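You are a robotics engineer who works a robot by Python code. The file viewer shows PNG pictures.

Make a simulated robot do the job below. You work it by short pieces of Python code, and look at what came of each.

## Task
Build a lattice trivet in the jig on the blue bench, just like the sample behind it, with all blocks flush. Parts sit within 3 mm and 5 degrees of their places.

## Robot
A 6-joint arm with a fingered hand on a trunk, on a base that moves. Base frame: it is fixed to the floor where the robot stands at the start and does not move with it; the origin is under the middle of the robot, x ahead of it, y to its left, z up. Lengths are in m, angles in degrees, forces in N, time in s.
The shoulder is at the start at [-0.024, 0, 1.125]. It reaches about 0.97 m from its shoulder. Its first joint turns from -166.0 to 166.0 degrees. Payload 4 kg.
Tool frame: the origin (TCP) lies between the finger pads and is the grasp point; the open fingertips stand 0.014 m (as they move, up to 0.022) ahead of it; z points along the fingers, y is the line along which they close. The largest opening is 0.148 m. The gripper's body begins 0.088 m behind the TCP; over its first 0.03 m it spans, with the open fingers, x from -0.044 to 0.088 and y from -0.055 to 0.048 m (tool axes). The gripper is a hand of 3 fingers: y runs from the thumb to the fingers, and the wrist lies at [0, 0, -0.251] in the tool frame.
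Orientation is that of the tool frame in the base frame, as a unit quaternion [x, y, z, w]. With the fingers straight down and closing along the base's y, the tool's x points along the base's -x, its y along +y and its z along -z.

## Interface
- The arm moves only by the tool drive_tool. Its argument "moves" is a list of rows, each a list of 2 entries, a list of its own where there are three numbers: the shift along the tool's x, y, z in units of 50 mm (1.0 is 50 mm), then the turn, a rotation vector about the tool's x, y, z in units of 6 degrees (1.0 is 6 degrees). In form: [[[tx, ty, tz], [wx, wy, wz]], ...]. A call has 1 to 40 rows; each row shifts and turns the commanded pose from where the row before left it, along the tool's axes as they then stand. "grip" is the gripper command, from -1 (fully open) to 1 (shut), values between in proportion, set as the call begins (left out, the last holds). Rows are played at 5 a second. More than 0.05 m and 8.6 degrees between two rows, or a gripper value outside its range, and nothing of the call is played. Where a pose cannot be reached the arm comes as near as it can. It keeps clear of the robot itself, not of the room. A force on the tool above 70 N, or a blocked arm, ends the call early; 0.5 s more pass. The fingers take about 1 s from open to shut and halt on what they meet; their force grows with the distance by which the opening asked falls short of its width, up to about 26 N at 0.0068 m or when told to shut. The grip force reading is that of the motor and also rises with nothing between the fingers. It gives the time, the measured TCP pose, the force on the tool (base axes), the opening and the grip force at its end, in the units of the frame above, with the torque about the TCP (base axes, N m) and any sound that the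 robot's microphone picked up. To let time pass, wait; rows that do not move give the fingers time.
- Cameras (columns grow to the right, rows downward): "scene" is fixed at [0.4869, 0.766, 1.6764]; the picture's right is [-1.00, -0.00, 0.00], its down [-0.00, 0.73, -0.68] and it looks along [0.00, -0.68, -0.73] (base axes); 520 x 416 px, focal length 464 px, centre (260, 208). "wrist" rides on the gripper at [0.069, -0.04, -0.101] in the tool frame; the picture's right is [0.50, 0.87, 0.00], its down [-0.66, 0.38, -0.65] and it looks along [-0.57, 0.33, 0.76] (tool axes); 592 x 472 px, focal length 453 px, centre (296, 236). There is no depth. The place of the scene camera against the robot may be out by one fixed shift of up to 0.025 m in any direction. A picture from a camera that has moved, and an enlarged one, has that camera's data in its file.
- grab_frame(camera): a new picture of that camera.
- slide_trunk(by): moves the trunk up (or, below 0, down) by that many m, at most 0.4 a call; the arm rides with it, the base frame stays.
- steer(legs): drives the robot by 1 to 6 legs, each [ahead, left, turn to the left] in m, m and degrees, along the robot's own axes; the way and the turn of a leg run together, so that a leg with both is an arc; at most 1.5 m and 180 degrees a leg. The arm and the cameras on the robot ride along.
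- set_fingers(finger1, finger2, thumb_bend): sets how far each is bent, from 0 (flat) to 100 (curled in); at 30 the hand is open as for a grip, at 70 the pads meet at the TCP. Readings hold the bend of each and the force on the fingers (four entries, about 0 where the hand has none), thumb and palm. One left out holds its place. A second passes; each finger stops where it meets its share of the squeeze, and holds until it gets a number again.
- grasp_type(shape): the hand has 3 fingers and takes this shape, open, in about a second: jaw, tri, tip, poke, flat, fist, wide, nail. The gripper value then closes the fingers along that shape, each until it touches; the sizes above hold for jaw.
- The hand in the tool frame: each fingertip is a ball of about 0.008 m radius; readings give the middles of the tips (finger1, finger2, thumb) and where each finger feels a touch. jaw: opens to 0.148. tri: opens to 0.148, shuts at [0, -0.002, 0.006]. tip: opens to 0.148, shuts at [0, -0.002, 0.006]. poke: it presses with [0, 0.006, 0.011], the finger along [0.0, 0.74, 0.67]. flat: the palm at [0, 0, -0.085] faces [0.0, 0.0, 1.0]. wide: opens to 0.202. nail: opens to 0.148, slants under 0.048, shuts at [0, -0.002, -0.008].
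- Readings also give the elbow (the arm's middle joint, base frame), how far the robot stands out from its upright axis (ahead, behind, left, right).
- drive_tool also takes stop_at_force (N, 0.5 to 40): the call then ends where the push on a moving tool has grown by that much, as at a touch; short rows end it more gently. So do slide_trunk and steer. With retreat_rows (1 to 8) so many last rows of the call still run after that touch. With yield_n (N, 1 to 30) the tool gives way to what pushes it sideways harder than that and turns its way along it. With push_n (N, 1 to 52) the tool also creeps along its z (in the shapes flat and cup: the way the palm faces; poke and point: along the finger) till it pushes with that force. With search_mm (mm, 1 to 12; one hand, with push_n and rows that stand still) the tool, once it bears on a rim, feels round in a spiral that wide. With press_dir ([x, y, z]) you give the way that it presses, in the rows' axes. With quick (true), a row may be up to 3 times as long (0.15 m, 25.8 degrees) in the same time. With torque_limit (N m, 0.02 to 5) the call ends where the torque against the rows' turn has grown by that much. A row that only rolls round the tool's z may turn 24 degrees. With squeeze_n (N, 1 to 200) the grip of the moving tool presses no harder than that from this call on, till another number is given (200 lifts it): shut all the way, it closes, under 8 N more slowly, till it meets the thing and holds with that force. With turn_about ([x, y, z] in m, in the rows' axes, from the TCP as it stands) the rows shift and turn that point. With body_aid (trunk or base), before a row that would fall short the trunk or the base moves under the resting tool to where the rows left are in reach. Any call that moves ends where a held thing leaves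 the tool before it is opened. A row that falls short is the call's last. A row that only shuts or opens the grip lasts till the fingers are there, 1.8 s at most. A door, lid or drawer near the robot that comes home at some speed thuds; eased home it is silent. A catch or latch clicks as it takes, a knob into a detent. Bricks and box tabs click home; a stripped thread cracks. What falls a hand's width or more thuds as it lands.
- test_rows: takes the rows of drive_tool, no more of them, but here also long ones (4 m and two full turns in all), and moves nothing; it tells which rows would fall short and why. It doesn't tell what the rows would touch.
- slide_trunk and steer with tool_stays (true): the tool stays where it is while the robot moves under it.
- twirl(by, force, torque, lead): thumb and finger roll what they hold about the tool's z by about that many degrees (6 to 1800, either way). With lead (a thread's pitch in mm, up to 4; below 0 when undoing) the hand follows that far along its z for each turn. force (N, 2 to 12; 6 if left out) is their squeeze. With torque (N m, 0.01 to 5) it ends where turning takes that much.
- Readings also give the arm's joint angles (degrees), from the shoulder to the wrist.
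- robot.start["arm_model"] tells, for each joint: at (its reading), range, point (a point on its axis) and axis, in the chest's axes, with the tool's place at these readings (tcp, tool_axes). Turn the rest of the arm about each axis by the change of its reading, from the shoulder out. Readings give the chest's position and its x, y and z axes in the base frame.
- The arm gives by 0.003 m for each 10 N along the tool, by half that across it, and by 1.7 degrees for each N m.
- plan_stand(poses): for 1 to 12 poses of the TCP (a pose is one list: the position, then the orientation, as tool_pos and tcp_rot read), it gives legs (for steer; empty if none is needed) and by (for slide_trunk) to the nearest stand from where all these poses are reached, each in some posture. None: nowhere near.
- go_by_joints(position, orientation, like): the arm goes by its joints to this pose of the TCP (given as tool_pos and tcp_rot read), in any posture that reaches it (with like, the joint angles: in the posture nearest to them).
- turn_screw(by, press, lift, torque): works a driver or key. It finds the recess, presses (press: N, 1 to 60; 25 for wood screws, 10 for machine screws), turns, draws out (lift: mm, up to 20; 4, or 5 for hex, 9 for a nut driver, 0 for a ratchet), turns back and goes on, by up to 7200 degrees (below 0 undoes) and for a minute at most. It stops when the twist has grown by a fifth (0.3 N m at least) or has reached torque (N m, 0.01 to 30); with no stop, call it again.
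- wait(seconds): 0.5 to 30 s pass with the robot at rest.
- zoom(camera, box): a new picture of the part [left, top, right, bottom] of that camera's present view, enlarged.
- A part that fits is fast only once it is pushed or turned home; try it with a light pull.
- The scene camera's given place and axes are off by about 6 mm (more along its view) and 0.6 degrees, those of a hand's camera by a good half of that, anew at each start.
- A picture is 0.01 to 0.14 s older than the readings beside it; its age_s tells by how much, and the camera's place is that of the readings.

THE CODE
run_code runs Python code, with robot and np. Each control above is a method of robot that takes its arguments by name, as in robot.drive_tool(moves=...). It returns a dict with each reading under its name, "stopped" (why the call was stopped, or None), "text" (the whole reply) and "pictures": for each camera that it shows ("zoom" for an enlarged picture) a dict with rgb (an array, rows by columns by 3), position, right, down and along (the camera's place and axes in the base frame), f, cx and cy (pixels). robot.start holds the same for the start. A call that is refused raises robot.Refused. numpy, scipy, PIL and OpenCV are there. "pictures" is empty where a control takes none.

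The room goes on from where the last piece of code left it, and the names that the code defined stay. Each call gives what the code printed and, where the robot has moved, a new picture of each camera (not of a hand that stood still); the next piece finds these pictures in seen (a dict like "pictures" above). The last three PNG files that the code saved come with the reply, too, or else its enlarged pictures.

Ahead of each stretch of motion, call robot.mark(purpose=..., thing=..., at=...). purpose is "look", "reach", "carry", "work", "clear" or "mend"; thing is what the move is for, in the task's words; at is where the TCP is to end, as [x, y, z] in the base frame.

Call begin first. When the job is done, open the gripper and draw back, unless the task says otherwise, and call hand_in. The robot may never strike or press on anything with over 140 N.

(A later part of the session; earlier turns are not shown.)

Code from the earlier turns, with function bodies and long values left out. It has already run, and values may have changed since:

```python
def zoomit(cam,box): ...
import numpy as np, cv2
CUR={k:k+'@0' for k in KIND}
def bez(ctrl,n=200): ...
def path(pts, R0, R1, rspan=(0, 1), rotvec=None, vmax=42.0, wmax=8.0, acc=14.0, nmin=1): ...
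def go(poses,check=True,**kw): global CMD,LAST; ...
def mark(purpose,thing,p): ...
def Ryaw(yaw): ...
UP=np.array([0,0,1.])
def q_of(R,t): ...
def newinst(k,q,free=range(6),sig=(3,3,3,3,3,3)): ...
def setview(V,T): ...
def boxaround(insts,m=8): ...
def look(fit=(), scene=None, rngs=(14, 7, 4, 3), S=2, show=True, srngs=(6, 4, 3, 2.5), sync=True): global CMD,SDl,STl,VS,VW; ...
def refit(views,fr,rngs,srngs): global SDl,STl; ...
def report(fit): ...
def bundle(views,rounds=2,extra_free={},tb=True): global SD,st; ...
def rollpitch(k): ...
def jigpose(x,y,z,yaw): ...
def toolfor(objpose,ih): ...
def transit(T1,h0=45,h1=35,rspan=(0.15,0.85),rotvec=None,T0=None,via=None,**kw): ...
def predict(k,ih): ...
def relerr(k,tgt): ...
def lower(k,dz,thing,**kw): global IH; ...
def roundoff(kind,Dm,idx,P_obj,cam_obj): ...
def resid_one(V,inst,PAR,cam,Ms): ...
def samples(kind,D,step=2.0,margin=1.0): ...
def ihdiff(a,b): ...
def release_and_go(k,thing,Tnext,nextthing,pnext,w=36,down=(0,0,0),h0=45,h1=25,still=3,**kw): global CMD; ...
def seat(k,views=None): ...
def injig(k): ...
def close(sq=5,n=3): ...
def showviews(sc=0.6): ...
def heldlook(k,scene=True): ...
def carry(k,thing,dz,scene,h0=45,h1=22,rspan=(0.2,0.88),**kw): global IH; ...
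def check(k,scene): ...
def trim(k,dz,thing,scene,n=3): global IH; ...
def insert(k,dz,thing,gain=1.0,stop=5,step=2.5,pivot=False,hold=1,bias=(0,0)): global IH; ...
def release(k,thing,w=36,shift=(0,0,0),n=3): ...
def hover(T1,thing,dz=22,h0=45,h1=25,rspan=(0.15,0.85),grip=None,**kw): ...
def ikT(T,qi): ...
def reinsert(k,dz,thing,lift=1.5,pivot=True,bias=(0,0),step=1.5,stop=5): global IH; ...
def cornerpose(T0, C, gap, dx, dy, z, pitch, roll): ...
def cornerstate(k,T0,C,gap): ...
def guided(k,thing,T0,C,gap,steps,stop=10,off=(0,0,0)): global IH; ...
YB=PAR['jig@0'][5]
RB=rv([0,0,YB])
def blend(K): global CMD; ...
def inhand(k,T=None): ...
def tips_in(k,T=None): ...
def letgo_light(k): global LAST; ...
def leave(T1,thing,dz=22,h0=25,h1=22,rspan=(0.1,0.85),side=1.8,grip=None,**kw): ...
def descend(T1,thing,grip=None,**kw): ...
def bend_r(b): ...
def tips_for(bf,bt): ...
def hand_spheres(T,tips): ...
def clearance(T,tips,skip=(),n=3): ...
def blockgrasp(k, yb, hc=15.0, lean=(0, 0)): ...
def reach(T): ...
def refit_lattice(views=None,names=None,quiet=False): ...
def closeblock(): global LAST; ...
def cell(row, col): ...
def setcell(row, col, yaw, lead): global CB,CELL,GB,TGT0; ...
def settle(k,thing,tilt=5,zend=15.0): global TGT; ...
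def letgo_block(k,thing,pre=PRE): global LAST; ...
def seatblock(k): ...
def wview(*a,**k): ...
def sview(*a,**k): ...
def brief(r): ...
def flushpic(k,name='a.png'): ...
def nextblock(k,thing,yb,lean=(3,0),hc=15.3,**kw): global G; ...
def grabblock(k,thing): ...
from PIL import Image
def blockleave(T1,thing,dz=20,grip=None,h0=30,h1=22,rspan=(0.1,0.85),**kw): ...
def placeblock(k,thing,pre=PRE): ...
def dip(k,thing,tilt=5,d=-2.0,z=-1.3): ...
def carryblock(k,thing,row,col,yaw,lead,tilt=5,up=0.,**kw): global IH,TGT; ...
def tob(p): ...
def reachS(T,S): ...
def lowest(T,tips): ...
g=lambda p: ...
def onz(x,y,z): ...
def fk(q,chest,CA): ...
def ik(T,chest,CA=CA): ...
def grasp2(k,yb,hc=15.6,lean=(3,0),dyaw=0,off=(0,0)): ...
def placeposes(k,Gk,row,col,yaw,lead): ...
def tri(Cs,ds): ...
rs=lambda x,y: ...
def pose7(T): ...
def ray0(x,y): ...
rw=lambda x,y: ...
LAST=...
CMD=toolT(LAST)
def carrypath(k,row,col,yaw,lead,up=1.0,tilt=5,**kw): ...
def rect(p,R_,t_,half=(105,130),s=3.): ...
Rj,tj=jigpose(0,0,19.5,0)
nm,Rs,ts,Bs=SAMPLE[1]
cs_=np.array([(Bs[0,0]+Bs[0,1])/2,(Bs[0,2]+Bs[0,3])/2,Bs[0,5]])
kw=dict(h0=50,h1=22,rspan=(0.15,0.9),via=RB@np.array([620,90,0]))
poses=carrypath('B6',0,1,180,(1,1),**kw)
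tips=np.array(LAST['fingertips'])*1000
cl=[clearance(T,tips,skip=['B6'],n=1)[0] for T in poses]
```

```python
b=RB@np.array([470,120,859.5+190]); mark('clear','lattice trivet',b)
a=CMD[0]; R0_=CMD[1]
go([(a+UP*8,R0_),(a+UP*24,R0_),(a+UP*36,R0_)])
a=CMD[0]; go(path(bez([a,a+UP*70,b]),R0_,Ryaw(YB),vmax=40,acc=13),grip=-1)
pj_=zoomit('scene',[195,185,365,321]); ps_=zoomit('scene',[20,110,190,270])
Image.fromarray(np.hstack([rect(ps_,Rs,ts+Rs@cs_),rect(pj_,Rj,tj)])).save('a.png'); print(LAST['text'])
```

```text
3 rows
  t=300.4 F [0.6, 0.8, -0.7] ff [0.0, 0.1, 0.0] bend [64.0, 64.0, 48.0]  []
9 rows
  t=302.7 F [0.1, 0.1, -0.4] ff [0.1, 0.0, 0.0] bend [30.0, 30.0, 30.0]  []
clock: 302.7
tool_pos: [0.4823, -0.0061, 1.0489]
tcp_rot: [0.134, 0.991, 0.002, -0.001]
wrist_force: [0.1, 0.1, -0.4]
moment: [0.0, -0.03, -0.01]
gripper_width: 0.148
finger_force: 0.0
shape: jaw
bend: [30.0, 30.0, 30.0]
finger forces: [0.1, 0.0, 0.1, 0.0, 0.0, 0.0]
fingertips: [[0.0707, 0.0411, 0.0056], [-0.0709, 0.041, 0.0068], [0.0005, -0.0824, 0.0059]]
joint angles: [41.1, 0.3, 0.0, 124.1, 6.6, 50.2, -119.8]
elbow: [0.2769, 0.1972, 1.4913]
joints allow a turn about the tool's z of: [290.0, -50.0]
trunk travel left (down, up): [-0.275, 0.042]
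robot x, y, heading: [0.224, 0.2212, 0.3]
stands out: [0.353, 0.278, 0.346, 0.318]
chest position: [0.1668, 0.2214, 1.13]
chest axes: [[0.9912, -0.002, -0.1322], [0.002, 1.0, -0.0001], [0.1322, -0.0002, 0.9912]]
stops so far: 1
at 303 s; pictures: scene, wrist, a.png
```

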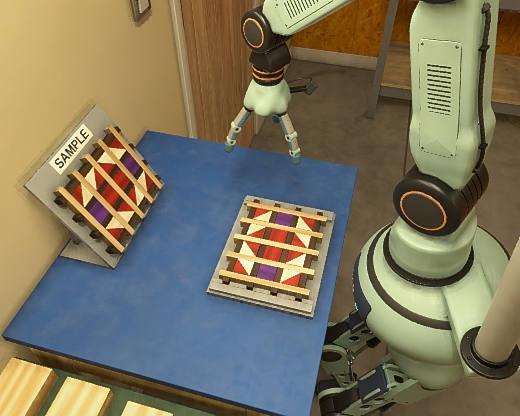

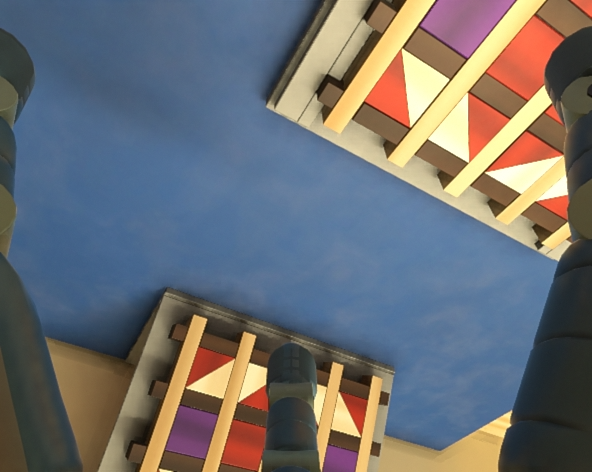

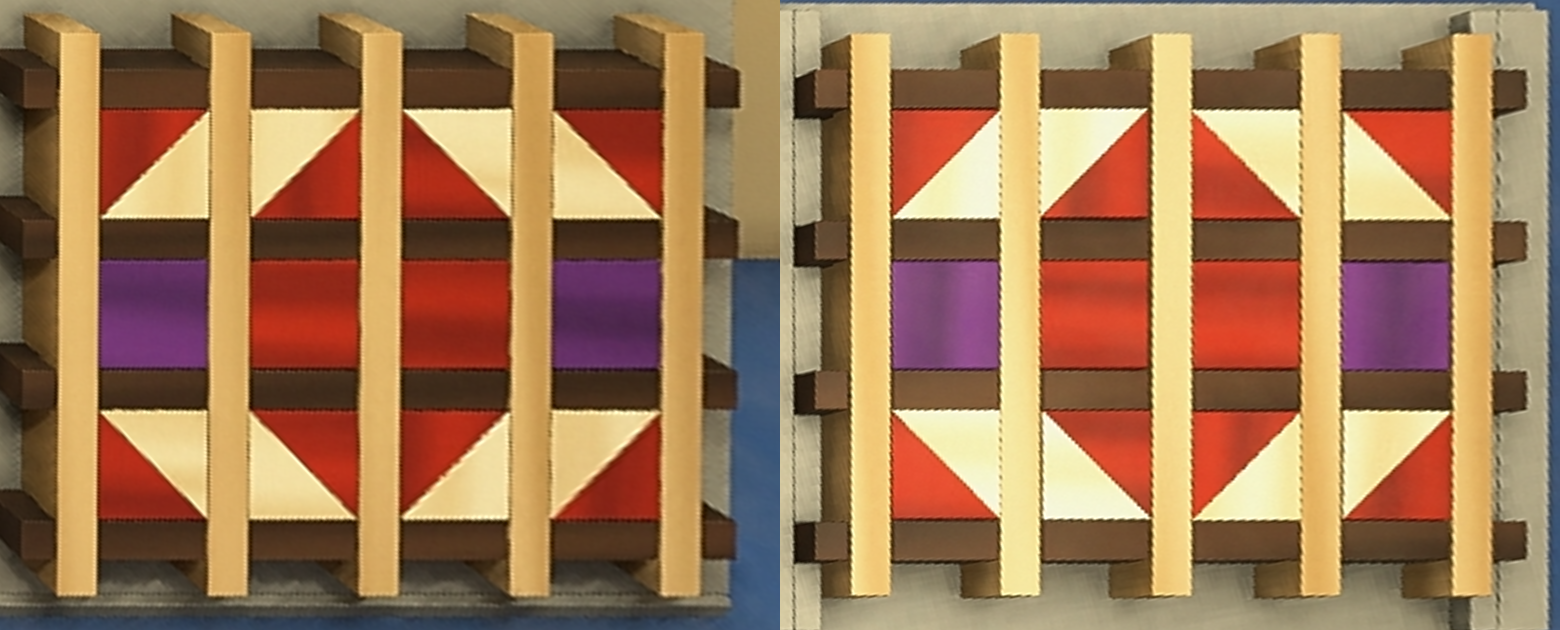

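```python
look(scene=['jig'],rngs=(14,8,4,3),srngs=(6,4,3,2.5),show=False,sync=False); refit_lattice(views=[VS]); refit_lattice(views=[VS])
blocks=['B3','B6','B1','B2','P2','R1','R2','P1','B4','B8','B5','B7']
for k in blocks: print(k,injig(k).round(1).tolist(),STl.get((VS['name'],CUR[k])))
ims=[zoomit('scene',b)['rgb'] for b in ([225,195,287,245],[275,200,337,250],[210,243,272,293],[262,255,324,305])]
g=lambda a:(255*(a/255.)**0.8).astype(np.uint8)
Image.fromarray(np.vstack([np.hstack([g(ims[0]),g(ims[1])]),np.hstack([g(ims[2]),g(ims[3])])])).resize((1456,1165),Image.LANCZOS).save('a.png')
```

```text
w251 vision-cmd [-0.11  0.85 -0.5 ] [ 0.25 -0.04 -0.13] corr [ 1.88 -0.4  -0.43  0.11 -0.12  0.1 ] sd [0.11 0.09 0.12 0.03 0.04 0.01]
lattice {'D1': [25.17, -0.05, -90.03], 'D2': [75.55, 1.17, -90.02], 'D3': [-24.99, 1.18, -90.06], 'D4': [-75.12, 1.17, -89.96], 'L1': [0.3, 100.06, 0.03], 'L2': [0.35, 50.27, -179.99], 'L3': [0.27, -0.37, -179.98], 'L5': [0.27, -49.94, -0.01], 'L4': [0.2, -100.5, -0.05]}
lattice {'D1': [25.17, -0.04, -90.02], 'D2': [75.55, 1.15, -90.02], 'D3': [-24.99, 1.18, -90.06], 'D4': [-75.12, 1.17, -89.97], 'L1': [0.29, 100.06, 0.03], 'L2': [0.35, 50.27, -179.99], 'L3': [0.27, -0.37, -179.99], 'L5': [0.27, -49.94, -0.01], 'L4': [0.2, -100.5, -0.04]}
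B3 [50.5, 74.8, -0.0, 0.0, 0.0, 0.0] None
B6 [50.5, 25.1, -0.0, 0.0, 0.0, -180.0] None
B1 [50.5, -25.3, -0.0, 0.0, 0.0, 90.0] None
B2 [50.2, -75.3, -0.0, 0.0, 0.0, -90.0] None
P2 [0.4, 75.1, -0.0, 0.0, 0.0, 0.0] None
R1 [0.1, 24.5, -0.0, 0.0, 0.0, 0.0] None
R2 [0.3, -25.2, -0.0, 0.0, 0.0, 0.0] None
P1 [0.4, -75.4, -0.0, 0.0, 0.0, 0.0] None
B4 [-50.1, 74.6, -0.0, 0.0, 0.0, 90.0] None
B8 [-50.0, 25.1, -0.0, 0.0, 0.0, -90.0] None
B5 [-50.0, -24.9, -0.0, 0.0, 0.0, 0.0] None
B7 [-50.0, -75.3, -0.0, 0.0, 0.0, -180.0] None
at 303 s; pictures: a.png
```

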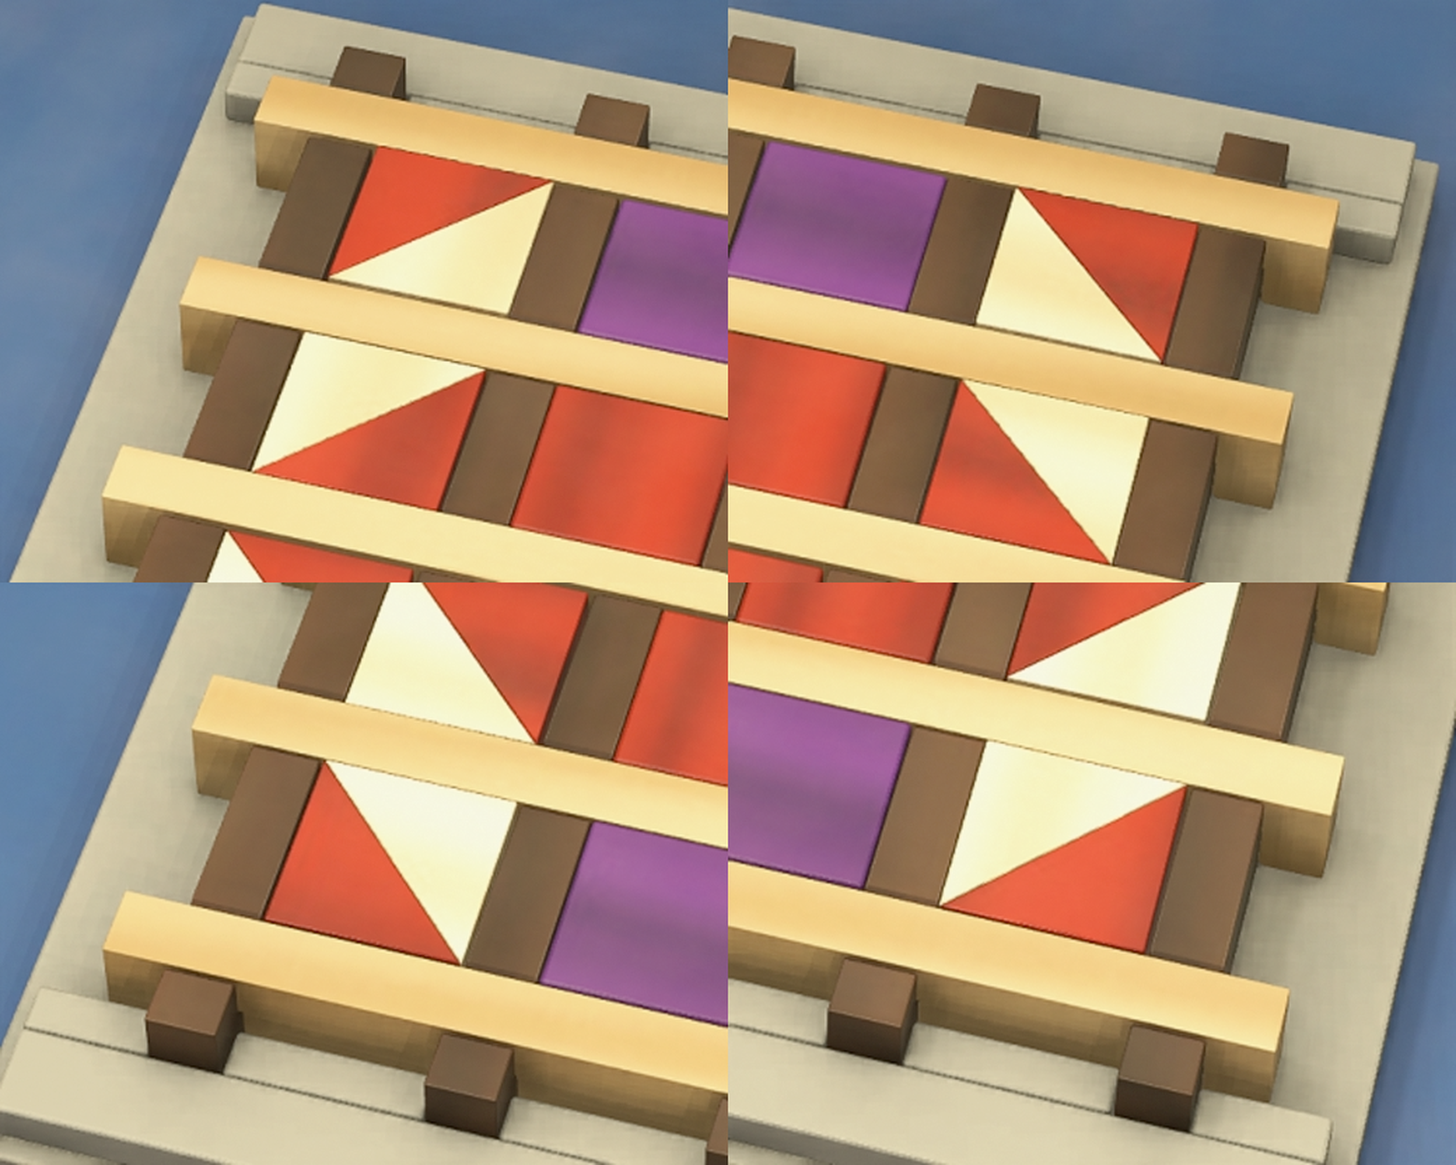

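Request:
hand_in()

```text
Handed in.
```

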